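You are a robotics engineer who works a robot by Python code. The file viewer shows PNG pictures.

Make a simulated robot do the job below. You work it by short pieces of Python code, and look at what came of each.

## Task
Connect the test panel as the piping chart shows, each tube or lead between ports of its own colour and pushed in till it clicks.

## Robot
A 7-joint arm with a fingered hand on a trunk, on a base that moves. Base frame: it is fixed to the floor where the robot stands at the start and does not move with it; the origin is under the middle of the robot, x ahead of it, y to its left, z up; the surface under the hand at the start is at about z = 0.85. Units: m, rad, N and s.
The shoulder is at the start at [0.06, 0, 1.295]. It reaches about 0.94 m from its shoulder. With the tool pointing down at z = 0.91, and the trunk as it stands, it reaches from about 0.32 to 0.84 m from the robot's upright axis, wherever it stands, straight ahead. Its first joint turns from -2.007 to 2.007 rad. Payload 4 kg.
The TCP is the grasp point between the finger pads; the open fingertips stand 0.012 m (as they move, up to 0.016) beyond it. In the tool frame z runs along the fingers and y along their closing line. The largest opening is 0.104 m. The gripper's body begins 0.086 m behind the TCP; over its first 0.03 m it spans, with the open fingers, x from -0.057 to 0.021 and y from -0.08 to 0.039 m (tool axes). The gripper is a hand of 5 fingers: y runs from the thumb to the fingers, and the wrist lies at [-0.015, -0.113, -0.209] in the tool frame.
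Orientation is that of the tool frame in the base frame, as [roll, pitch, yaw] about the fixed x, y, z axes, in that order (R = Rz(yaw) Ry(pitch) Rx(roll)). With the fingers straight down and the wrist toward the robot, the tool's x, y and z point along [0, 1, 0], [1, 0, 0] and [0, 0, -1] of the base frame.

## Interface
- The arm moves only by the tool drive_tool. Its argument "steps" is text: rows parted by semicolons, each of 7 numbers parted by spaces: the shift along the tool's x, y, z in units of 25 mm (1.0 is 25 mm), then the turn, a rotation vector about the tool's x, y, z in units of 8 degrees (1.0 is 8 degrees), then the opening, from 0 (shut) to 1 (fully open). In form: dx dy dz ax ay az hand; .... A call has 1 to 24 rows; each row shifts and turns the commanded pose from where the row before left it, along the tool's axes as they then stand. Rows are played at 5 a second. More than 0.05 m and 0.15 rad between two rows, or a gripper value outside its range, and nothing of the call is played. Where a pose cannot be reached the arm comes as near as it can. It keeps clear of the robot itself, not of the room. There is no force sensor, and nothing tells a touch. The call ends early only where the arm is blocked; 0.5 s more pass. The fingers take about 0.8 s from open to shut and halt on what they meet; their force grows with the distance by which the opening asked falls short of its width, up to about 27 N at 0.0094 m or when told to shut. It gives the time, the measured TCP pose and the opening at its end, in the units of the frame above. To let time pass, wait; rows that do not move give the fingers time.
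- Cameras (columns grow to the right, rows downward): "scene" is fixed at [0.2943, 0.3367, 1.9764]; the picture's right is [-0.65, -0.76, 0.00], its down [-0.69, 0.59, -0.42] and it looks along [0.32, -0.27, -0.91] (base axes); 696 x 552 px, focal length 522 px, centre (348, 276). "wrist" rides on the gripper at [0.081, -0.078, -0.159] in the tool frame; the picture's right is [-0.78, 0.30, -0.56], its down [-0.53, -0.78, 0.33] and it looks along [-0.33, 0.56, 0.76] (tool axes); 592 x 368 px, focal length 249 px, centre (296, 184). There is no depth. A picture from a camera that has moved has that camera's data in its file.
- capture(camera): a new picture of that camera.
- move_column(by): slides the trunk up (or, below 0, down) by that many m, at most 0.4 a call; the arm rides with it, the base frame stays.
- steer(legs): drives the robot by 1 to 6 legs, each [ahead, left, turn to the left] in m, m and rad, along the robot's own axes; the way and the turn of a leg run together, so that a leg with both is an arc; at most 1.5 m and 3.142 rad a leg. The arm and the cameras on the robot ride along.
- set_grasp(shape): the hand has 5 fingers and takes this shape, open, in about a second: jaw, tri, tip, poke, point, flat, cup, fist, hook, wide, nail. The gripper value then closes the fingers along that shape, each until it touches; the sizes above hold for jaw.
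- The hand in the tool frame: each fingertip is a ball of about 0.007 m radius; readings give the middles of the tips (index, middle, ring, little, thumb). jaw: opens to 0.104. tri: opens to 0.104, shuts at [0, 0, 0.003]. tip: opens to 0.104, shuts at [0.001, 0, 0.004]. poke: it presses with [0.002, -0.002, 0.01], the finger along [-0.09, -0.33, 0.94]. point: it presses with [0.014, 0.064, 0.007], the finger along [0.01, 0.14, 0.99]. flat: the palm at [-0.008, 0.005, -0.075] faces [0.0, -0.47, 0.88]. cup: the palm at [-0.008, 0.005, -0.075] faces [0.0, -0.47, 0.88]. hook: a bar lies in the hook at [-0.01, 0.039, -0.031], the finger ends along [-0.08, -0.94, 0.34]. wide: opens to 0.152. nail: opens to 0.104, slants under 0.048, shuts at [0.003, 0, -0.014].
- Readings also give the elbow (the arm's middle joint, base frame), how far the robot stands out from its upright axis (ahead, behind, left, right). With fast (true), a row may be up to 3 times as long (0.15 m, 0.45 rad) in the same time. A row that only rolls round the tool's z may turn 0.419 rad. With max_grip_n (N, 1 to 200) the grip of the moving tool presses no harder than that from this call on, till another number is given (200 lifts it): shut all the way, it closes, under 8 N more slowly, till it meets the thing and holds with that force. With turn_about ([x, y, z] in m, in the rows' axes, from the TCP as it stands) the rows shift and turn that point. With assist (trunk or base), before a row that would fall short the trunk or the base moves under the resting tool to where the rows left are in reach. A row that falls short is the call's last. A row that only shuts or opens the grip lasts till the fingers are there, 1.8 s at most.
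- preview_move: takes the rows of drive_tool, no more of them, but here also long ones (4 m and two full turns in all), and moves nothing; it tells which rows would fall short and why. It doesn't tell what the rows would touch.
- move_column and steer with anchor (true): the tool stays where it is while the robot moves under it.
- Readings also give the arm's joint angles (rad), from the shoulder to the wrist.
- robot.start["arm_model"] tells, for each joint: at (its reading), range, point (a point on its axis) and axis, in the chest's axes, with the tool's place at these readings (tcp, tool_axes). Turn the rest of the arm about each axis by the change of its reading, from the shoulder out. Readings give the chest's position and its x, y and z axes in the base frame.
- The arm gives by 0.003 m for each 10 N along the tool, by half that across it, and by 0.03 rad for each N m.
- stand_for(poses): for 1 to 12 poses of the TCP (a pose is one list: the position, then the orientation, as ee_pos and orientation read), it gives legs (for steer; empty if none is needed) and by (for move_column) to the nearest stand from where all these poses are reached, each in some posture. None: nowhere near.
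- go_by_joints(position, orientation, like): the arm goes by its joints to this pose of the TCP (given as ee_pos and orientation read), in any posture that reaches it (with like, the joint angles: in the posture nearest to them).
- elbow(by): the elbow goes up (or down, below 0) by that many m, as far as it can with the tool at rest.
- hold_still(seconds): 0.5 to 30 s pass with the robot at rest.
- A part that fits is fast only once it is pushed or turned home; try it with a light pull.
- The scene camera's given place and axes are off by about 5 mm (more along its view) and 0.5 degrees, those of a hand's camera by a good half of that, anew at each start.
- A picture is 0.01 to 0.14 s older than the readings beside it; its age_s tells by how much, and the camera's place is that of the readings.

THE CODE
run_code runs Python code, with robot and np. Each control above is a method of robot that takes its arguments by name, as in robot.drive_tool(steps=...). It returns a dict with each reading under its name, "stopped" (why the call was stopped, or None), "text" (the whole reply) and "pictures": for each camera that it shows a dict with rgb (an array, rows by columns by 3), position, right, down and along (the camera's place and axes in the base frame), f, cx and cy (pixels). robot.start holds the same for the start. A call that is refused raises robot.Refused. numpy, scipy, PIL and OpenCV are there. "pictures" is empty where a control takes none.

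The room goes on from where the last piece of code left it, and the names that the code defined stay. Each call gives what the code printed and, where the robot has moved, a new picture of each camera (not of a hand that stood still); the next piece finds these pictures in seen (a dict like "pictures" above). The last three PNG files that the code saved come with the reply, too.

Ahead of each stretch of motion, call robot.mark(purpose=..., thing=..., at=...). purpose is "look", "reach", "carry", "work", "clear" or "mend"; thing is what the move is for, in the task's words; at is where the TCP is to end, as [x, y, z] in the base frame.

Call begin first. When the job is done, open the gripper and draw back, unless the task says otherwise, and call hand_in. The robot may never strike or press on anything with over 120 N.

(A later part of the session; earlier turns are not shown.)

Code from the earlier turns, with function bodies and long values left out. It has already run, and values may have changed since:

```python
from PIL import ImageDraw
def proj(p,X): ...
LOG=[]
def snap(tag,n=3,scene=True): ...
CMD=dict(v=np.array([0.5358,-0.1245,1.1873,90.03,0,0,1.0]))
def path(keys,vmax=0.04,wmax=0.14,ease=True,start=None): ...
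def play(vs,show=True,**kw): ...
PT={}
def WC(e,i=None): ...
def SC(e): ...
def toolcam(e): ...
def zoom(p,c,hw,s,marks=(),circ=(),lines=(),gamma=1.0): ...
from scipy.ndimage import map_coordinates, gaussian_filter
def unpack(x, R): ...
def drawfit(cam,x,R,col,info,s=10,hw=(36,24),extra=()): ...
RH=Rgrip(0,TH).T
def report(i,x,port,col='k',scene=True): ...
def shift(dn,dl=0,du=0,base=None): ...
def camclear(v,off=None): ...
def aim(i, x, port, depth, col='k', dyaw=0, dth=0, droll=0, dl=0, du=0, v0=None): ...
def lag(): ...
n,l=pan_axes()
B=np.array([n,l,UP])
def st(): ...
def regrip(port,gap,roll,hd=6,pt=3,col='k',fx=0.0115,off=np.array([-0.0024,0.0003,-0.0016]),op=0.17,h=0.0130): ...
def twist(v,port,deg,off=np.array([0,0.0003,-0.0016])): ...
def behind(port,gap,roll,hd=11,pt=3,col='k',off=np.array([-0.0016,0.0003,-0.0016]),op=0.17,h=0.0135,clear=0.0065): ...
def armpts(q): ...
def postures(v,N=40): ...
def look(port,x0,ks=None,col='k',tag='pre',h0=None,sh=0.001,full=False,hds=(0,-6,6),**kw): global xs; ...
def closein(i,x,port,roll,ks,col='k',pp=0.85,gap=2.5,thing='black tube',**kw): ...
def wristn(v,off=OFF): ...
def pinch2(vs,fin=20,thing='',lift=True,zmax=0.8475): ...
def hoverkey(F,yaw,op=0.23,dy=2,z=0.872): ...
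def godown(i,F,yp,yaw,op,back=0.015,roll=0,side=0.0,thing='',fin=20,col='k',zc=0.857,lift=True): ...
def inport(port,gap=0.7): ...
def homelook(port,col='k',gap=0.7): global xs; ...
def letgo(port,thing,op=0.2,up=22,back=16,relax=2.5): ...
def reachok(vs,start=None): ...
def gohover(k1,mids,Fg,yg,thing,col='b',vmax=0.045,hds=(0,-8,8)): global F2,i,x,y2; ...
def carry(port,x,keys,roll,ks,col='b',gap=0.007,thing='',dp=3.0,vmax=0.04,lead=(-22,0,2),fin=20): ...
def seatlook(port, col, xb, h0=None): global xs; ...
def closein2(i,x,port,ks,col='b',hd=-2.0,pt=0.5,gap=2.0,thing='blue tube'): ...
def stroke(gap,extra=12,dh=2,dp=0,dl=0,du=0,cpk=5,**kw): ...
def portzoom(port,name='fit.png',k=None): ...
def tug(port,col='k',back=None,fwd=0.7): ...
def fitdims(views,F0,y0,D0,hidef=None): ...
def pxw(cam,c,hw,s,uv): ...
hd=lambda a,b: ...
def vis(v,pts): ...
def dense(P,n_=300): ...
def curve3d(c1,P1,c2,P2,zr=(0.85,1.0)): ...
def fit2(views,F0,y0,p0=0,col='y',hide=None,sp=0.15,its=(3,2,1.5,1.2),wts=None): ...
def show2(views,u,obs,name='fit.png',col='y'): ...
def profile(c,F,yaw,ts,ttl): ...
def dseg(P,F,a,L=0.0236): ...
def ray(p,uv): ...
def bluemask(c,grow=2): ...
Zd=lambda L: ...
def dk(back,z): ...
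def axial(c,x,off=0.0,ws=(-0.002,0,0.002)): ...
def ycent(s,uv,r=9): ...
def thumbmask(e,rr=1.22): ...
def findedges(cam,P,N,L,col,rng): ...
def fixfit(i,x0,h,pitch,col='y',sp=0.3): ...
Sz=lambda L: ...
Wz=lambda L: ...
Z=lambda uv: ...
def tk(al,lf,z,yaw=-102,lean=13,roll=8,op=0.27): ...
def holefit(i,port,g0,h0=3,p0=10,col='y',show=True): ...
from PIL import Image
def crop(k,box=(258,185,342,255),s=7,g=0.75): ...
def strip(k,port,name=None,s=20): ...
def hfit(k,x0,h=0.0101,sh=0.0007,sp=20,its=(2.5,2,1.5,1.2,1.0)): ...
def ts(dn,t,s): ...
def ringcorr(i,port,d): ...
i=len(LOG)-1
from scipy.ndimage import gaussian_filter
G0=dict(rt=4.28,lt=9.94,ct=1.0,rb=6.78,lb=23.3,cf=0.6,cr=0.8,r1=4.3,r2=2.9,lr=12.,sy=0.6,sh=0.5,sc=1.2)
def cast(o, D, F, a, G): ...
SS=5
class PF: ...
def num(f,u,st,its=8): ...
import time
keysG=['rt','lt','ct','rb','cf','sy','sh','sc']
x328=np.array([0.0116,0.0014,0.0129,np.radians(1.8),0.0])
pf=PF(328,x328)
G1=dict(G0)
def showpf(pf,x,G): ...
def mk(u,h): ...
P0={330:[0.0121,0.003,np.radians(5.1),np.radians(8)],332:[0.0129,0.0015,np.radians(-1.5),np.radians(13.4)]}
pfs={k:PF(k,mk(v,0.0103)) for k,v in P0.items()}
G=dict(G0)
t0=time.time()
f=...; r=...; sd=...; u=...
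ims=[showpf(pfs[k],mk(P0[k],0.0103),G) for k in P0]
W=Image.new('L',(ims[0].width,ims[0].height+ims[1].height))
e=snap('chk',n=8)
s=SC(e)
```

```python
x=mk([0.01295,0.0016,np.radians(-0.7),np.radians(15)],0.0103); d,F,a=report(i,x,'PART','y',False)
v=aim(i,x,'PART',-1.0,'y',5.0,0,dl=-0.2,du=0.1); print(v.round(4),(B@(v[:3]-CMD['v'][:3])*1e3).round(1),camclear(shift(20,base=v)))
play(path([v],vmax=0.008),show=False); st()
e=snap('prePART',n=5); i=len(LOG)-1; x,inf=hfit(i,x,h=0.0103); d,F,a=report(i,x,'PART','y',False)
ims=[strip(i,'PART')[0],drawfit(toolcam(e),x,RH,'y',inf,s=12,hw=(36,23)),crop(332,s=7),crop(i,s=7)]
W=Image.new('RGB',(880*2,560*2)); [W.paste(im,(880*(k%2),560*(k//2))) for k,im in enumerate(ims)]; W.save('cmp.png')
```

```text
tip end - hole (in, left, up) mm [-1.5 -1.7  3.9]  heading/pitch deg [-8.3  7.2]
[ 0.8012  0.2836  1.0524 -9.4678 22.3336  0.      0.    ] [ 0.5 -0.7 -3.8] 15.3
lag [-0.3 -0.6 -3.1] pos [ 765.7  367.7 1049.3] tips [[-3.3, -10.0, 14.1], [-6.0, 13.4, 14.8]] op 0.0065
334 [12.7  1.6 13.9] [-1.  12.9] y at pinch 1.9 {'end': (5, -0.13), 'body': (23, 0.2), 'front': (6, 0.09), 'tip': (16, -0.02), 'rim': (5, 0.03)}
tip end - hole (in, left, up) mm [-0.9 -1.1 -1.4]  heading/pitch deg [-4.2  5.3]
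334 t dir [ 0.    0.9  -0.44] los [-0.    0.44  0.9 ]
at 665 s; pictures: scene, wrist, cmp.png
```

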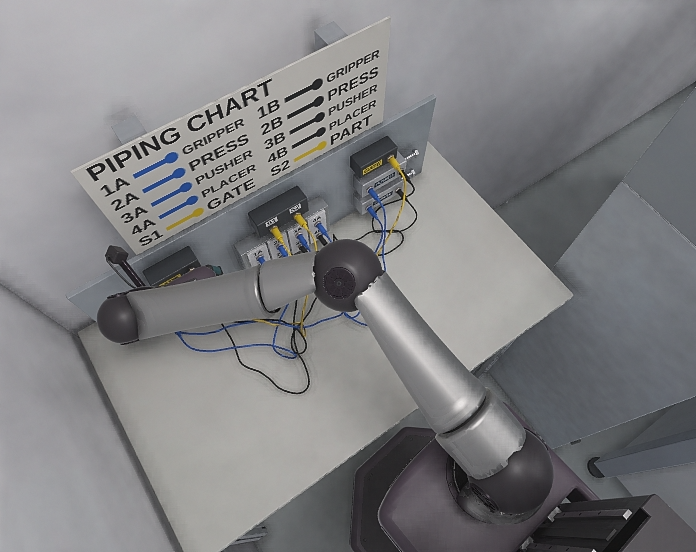

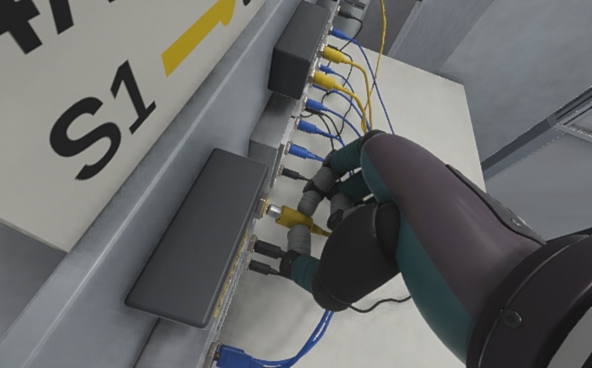

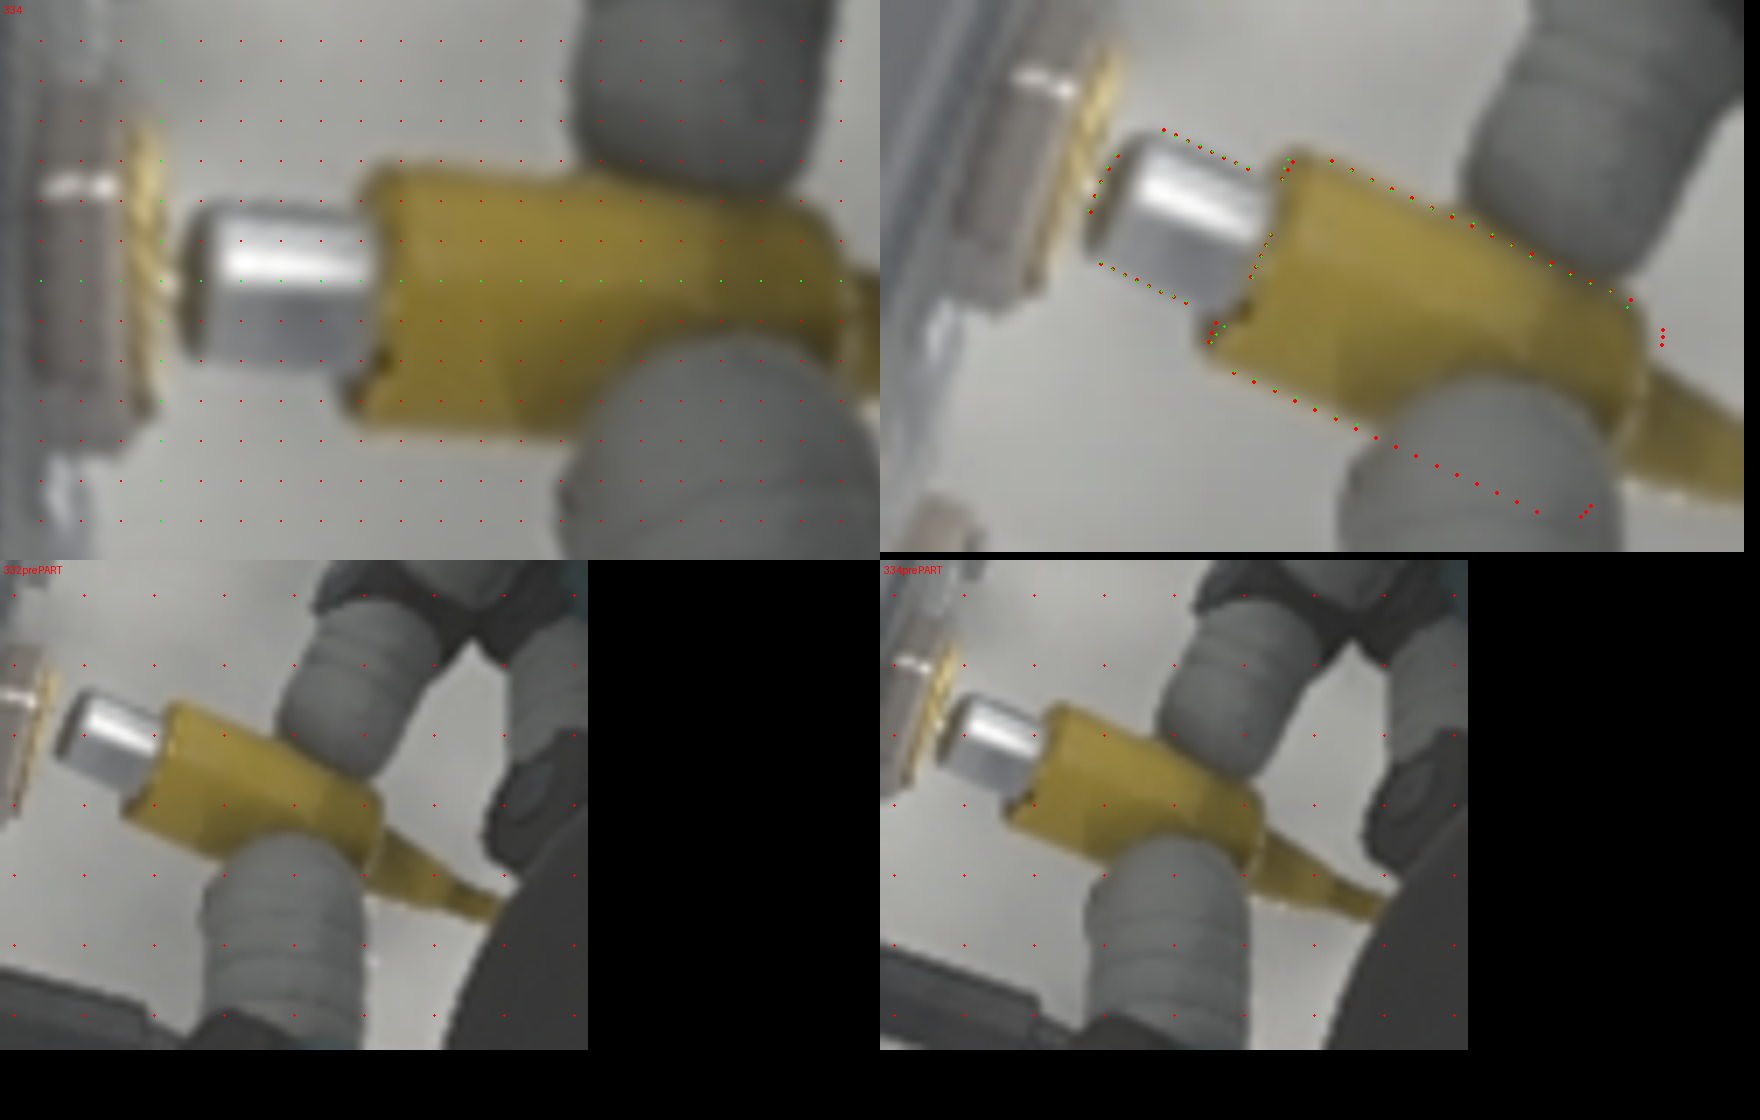

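```python
play([shift(0.5,-0.1,1.0),shift(3,-0.1,1.1),shift(6,-0.1,1.1)],show=False); st()
e=snap('inPART',n=4); i=len(LOG)-1
ims=[strip(i,'PART')[0],strip(320,'S2')[0]]
W=Image.new('RGB',(880*2,560)); [W.paste(im,(880*(k%2),560*(k//2))) for k,im in enumerate(ims)]; W.save('cmp.png')
```

```text
lag [-2.1 -1.3 -4. ] pos [ 769.9  366.8 1049.5] tips [[-4.0, -9.8, 12.9], [-6.0, 13.2, 14.1]] op 0.0065
335 t dir [ 0.    0.9  -0.44] los [0.   0.44 0.9 ]
320 t dir [-0.    0.89 -0.45] los [-0.    0.45  0.89]
at 666 s; pictures: scene, wrist, cmp.png
```

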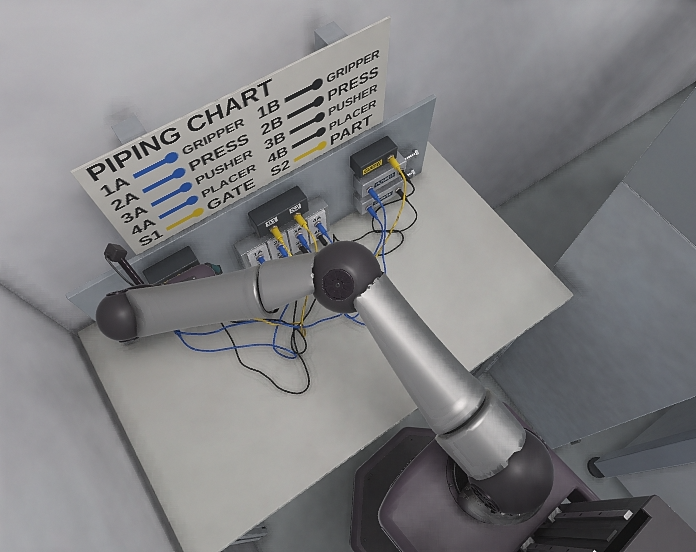

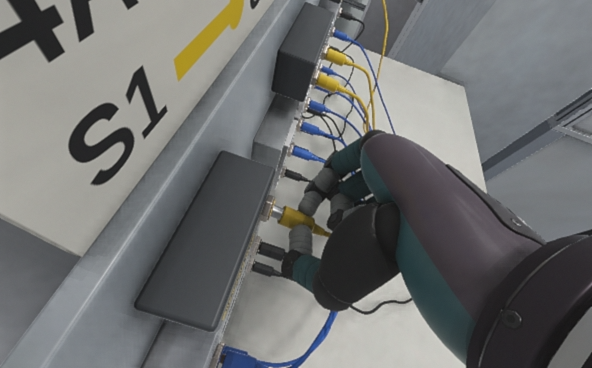

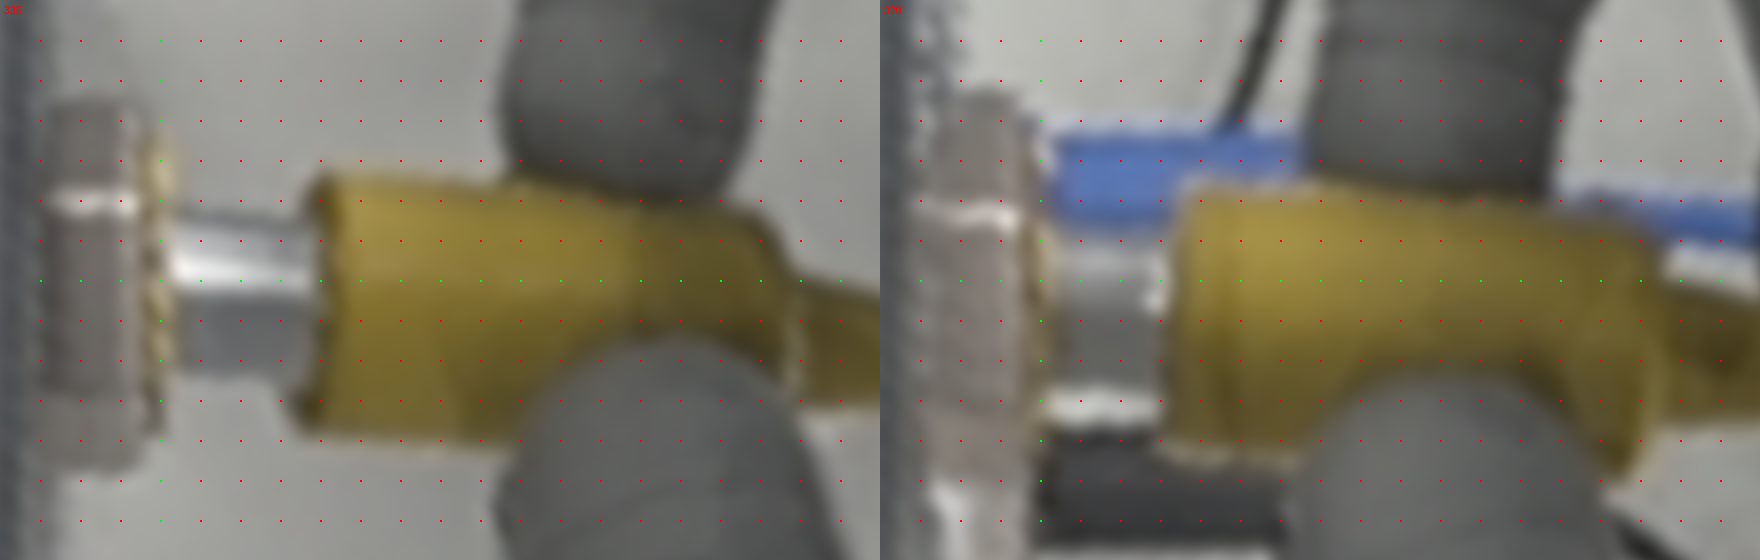

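```python
play([shift(0.5,0.4,1.8),shift(1.2,0.9,3.8)],show=False); st()
e=snap('inPART',n=4); i=len(LOG)-1
ims=[strip(i,'PART')[0],strip(320,'S2')[0]]
W=Image.new('RGB',(880*2,560)); [W.paste(im,(880*(k%2),560*(k//2))) for k,im in enumerate(ims)]; W.save('cmp.png')
u=holefit(i,'PART',6,-3,2)
```

```text
lag [-2.8 -0.6 -3.1] pos [ 770.4  368.5 1054.2] tips [[-4.0, -9.8, 12.9], [-6.0, 13.2, 14.1]] op 0.0057
336 t dir [-0.    0.9  -0.43] los [-0.    0.43  0.9 ]
320 t dir [-0.    0.89 -0.45] los [-0.    0.45  0.89]
gap 6.8 front off [-0.1 -0.1] heading/pitch [-4.8 -0.3] {'body': (22, 0.19), 'front': (6, 0.09), 'tip': (9, 0.17), 'rim': (5, -0.02)}
in hand [11.6  1.7 12.6] tips [[-4.0, -9.8, 12.9], [-6.0, 13.2, 14.1]] pinch off axis (l,z) [0.8 3.1]
at 667 s; pictures: scene, wrist, cmp.png, fit.png
```

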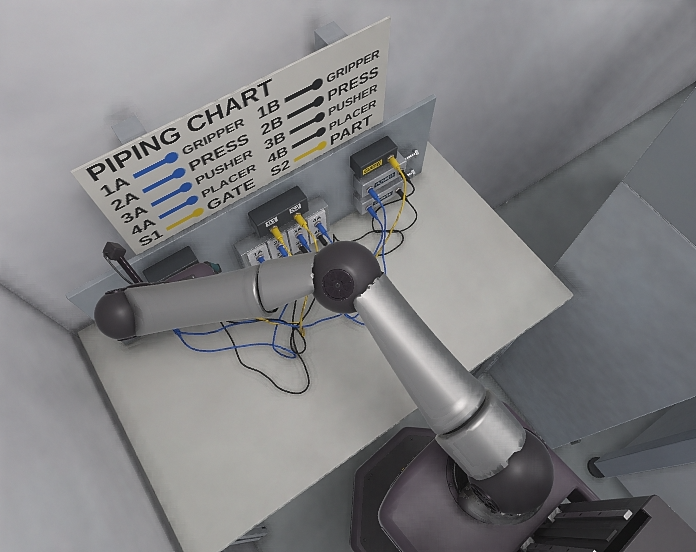

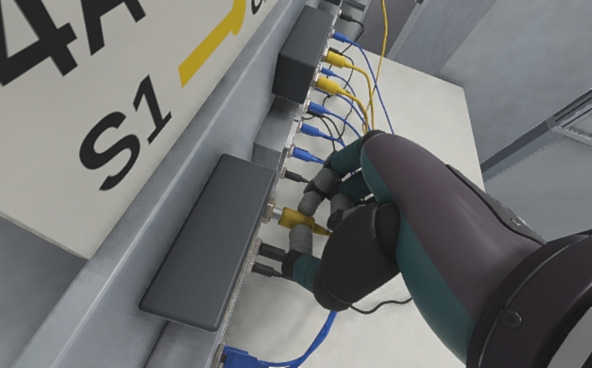

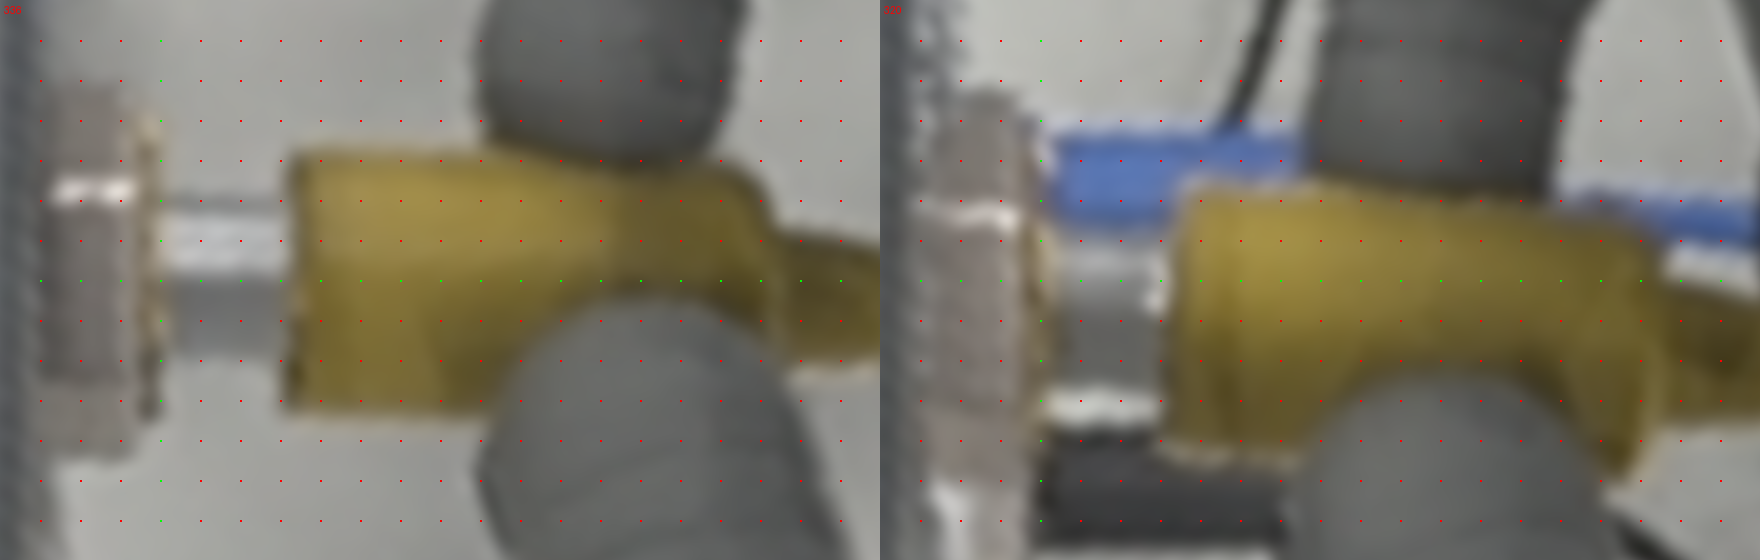

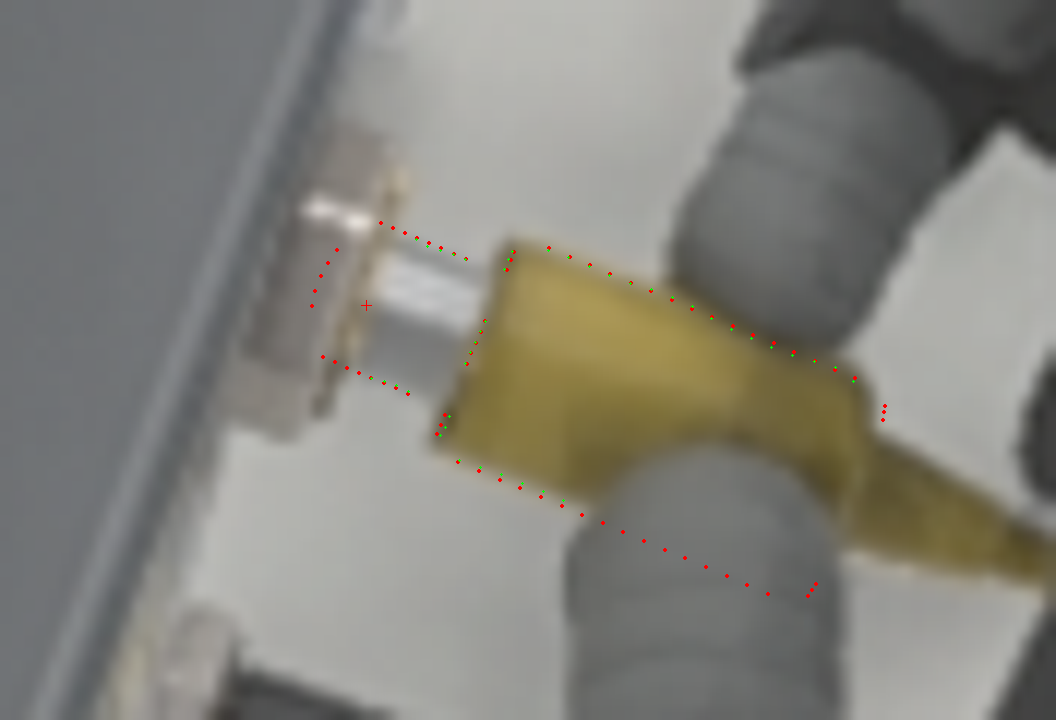

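```python
print(camclear(shift(17)))
robot.mark(purpose='work',thing='second yellow lead plug into port PART',at=[float(a) for a in shift(8)[:3]])
stroke(6.4,10,dh=0,dl=0.2,du=0.9,cpk=4.5,max_grip_n=24)
e=snap('homePART',n=4); i=len(LOG)-1
ims=[strip(i,'PART')[0],strip(321,'S2')[0]]
W=Image.new('RGB',(880*2,560)); [W.paste(im,(880*(k%2),560*(k//2))) for k,im in enumerate(ims)]; W.save('cmp.png')
```

```text
11.1
lag [-8.2 -1.6 -1.8] pos [ 781.4  367.7 1055.1] tips [[-3.5, -9.9, 13.6], [-8.9, 11.1, 13.1]] op 0.0062
337 t dir [ 0.    0.9  -0.44] los [-0.    0.44  0.9 ]
321 t dir [-0.    0.9  -0.44] los [-0.    0.44  0.9 ]
at 668 s; pictures: scene, wrist, cmp.png
```

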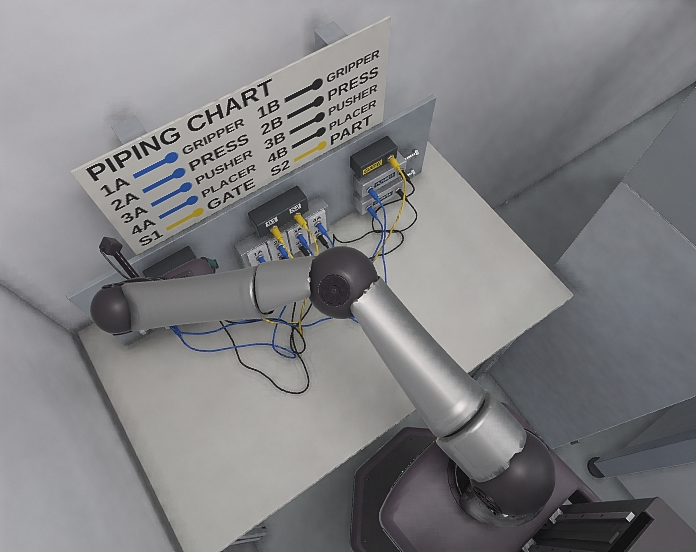

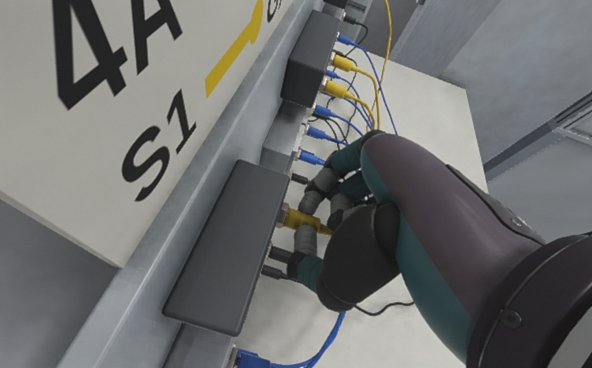

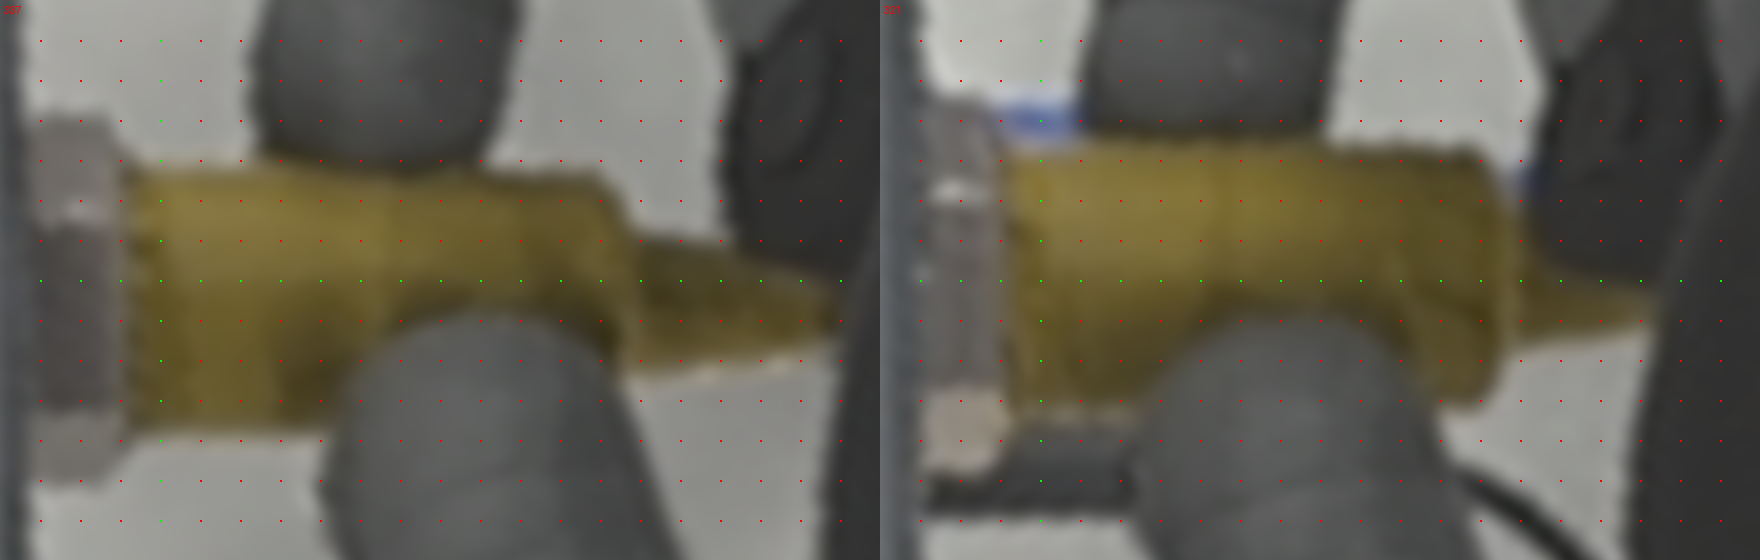

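```python
robot.mark(purpose='work',thing='light pull on yellow plug in port PART',at=[float(a) for a in shift(-9)[:3]])
tug('PART','y',fwd=1.2,back=13.2); i=len(LOG)-1
ims=[strip(i,'PART')[0],strip(322,'S2')[0]]
W=Image.new('RGB',(880*2,560)); [W.paste(im,(880*(k%2),560*(k//2))) for k,im in enumerate(ims)]; W.save('fit.png')
```

```text
lag [ 2.7 -0.4 -2.5] pos [ 779.1  368.5 1053.6] tips [[-3.5, -9.9, 13.6], [-7.3, 11.8, 14.1]] op 0.0058
338 t dir [ 0.    0.9  -0.43] los [-0.    0.43  0.9 ]
322 t dir [-0.    0.9  -0.44] los [-0.    0.44  0.9 ]
at 669 s; pictures: scene, wrist, fit.png
```

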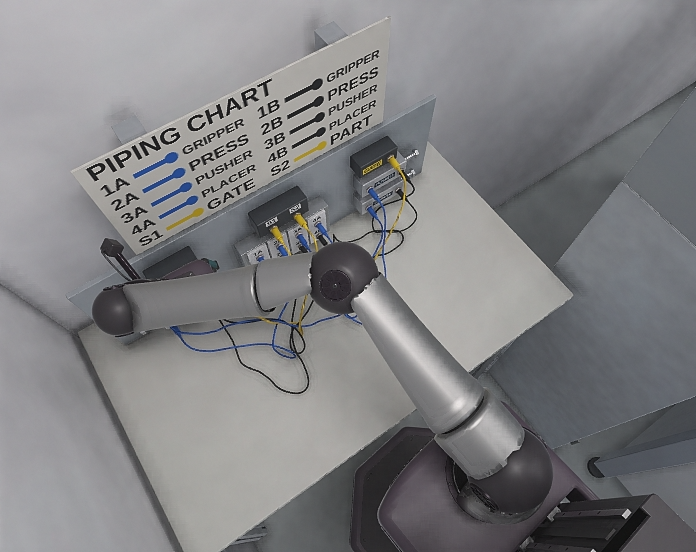

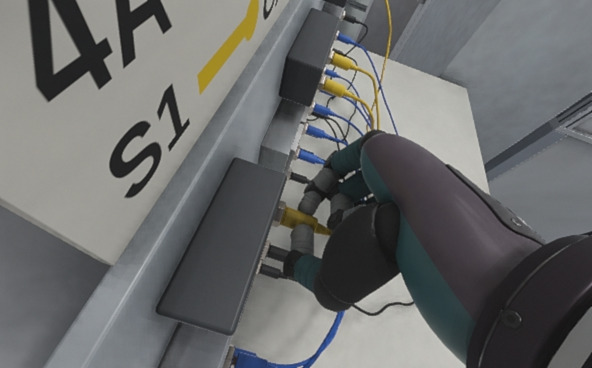

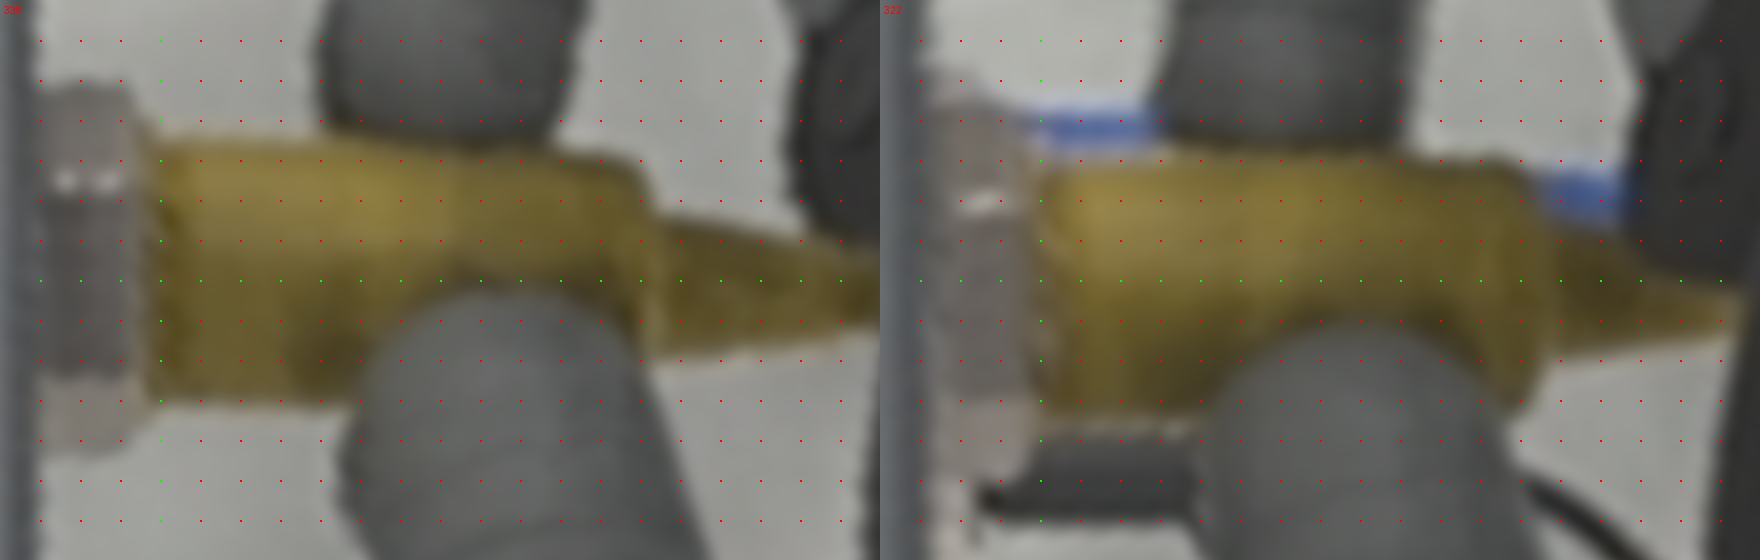

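```python
k1=letgo('PART','second yellow lead plug',0.26,relax=4.5,up=21,back=14)
fin=np.array([0.56,0.20,1.12,25,30,0,0.5])
robot.mark(purpose='clear',thing='hand away from the test panel',at=[float(a) for a in fin[:3]])
play(path([k1],vmax=0.02)); e=snap('final1',n=8); i=len(LOG)-1; w=WC(e,i)
def tiles(k,ports,name,s=7,hw=(26,20)):
    c=WC(LOG[k],k); ims=[]
    for p_ in ports:
        uv=proj(c,PT[p_]-0.008*n)
        if not(0<uv[0]<592 and 0<uv[1]<368): continue
        im=zoom(c,uv,hw,s,gamma=0.7); d=ImageDraw.Draw(im); d.text((3,3),p_,fill='red'); q=(proj(c,PT[p_])-np.round(uv)+hw)*s; d.ellipse([q[0]-2,q[1]-2,q[0]+2,q[1]+2],fill='red'); ims.append(im)
    nc=5; W=Image.new('RGB',(ims[0].width*nc,ims[0].height*((len(ims)+nc-1)//nc))); [W.paste(im,(im.width*(j%nc),im.height*(j//nc))) for j,im in enumerate(ims)]; W.save(name)
print(list(PT)); tiles(i,list(PT),'t.png')
```

```text
t 672.1 pos [0.8003 0.2815 1.0744] err mm [-1.8 -2.5 -2.5] deg [-0.19  0.02  0.11] open 0.0272 q [-0.05  1.15  1.    1.08  1.63 -1.78 -0.34] elb [0.519, 0.1386, 1.3477] chest [0.1422, 0.1212, 1.2058]
['1A', '1B', '2A', '2B', '3A', '3B', '4A', '4B', 'GATE', 'LlA', 'LlB', 'LuA', 'LuB', 'PART', 'RlA', 'RlB', 'RuA', 'RuB', 'S1', 'S2', 'tB1a', 'tB1b', 'tB2a', 'tB2b', 'tB3a', 'tB3b', 'tB4a', 'tB4b', 'tK1a', 'tK1b', 'tK2a', 'tK2b', 'tK3a', 'tK3b', 'tK4a', 'tK4b']
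at 672 s; pictures: scene, wrist, t.png
```

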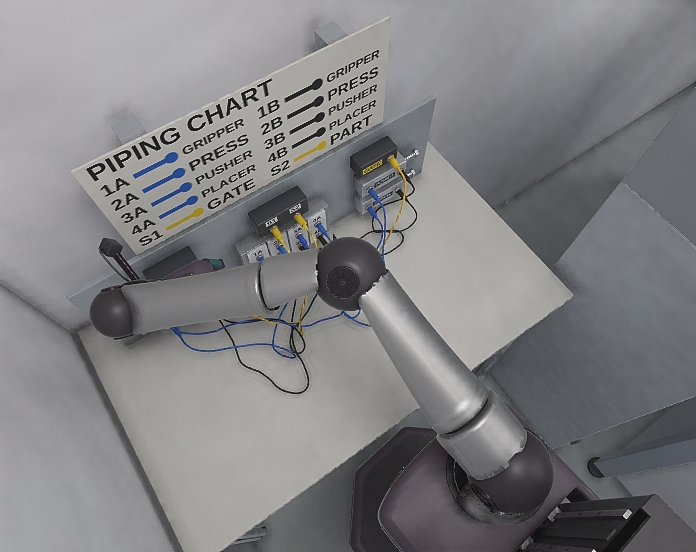

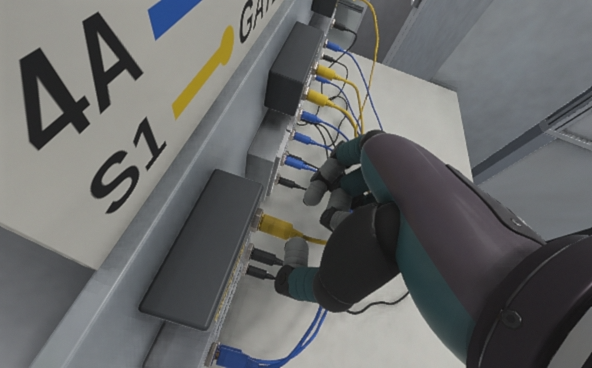

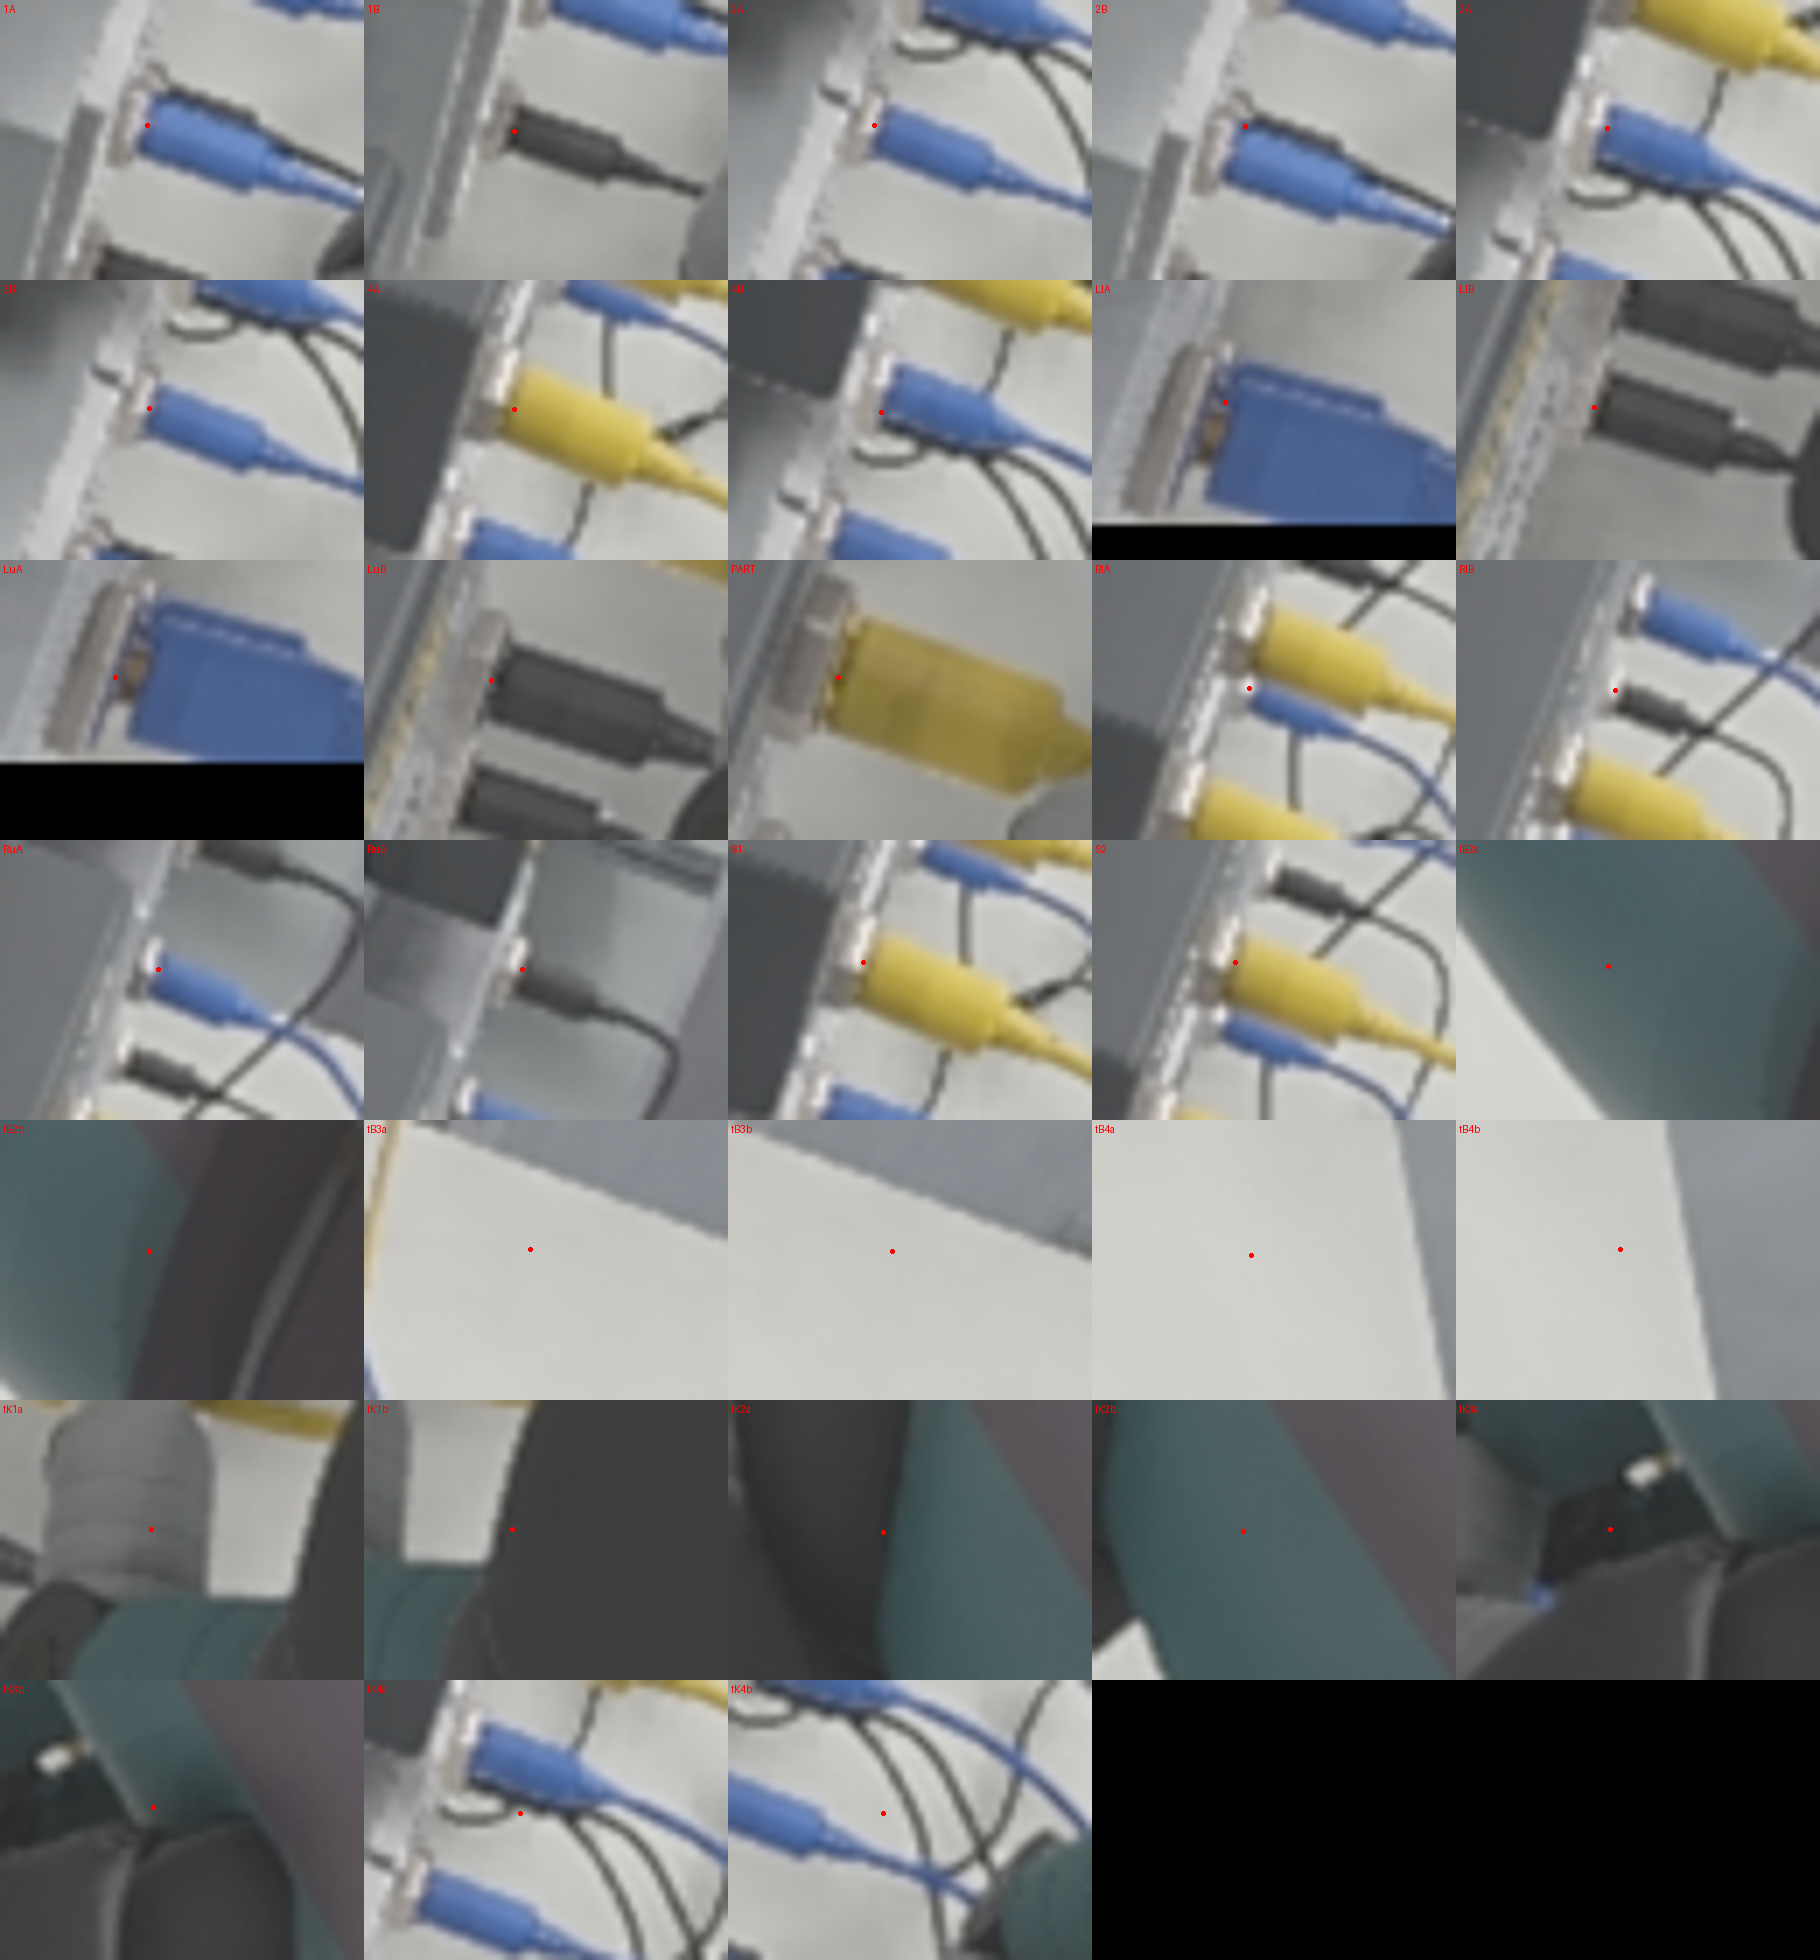

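```python
print([(k,LOG[k]['tag']) for k in range(236,250)])
ims=[strip(k,'LuA',s=14)[0] for k in (i,334,331,325,242,243)]
W=Image.new('RGB',(ims[0].width*3,ims[0].height*2)); [W.paste(im,(im.width*(k%3),im.height*(k//3))) for k,im in enumerate(ims)]; W.save('cmp.png')
```

```text
[(236, 'now'), (237, 'hover'), (238, 'map'), (239, 'held'), (240, 'preLuA'), (241, 'preLuA'), (242, 'inLuA'), (243, 'inLuA'), (244, 'now'), (245, 'hover'), (246, 'held'), (247, 'pre3A'), (248, 'pre3A'), (249, 'in3A')]
339 t dir [0.   1.   0.07] los [ 0.   -0.07  1.  ]
334 t dir [-0.    1.    0.07] los [ 0.   -0.07  1.  ]
331 t dir [-0.    1.    0.07] los [-0.   -0.07  1.  ]
325 t dir [0.   1.   0.09] los [ 0.   -0.09  1.  ]
242 t dir [-0.    0.92 -0.39] los [0.   0.39 0.92]
243 t dir [-0.    0.92 -0.4 ] los [-0.    0.4   0.92]
at 672 s; pictures: cmp.png
```

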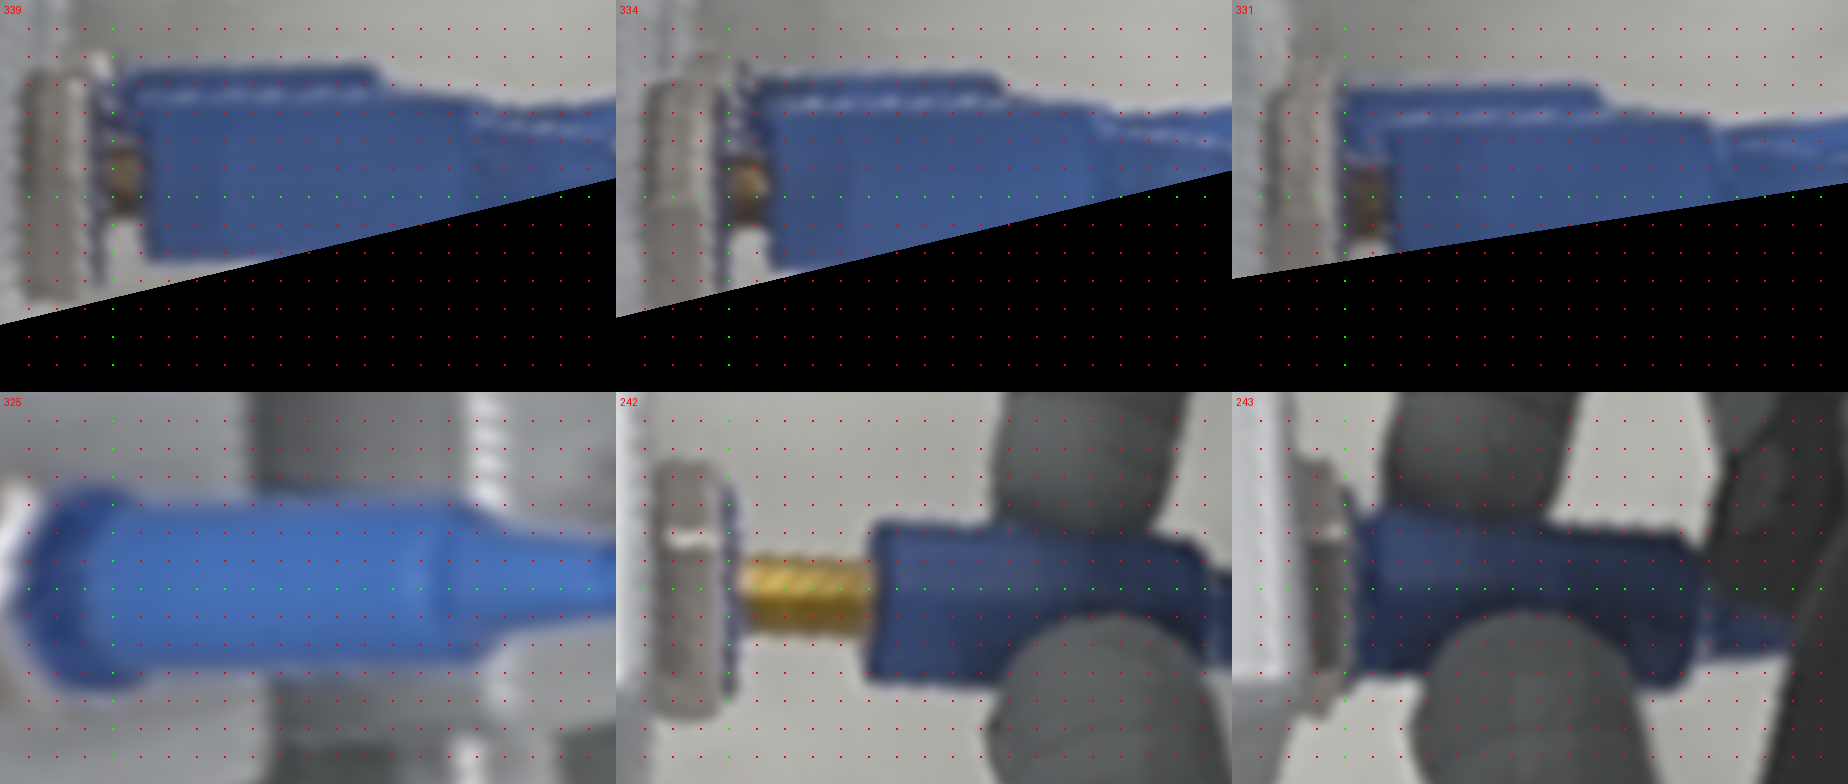

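```python
import contextlib,io
def strip2(k,port,s=8,a1=28,tw=11):
    e=LOG[k]; c=WC(e,k); P=PT[port]
    los=c['position']-P; los-=n*(los@n); los/=np.linalg.norm(los); t=np.cross(los,n)
    A,T=np.meshgrid(np.arange(-8,a1,1/s),np.arange(-tw,tw,1/s)); X=P-A[...,None]*1e-3*n+T[...,None]*1e-3*t
    U=proj(c,X.reshape(-1,3)); a=e['w']['rgb'].astype(float)
    im=np.stack([map_coordinates(a[...,j],[U[:,1]-.5,U[:,0]-.5],order=3).reshape(A.shape) for j in range(3)],-1)
    I=Image.fromarray((255*(np.clip(im,0,255)/255)**0.7).astype(np.uint8)); d=ImageDraw.Draw(I)
    dd=P-c['position']; d.text((2,2),'%s %d %.0fdeg %.2fm'%(port,k,np.degrees(np.arcsin(dd@n/np.linalg.norm(dd))),np.linalg.norm(dd)),fill='red')
    for aa in (0,23): d.line([((aa+8)*s,2*tw*s-14),((aa+8)*s,2*tw*s)],fill='lime')
    return I
def sheet(rows,name):
    ims=[[strip2(k,p_) for k in ks] for p_,ks in rows]; w0,h0=ims[0][0].size; W=Image.new('RGB',(w0*max(len(r) for r in ims),h0*len(ims)))
    for a,r in enumerate(ims):
        for b,im in enumerate(r): W.paste(im,(w0*b,h0*a))
    W.save(name)
ks=(300,311,316,322,330,339)
sheet([(p_,ks) for p_ in ('1A','2A','3A','4A','1B','2B','3B','4B')],'v.png')
sheet([(p_,(292,301,303,311,316,322)) for p_ in ('RuA','RuB','RlA','RlB','GATE')]+[(p_,(330,332,334,336,338,339)) for p_ in ('LuB','LlB','LlA','S1','S2')],'c.png')
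```

```text
at 672 s; pictures: v.png, c.png
```

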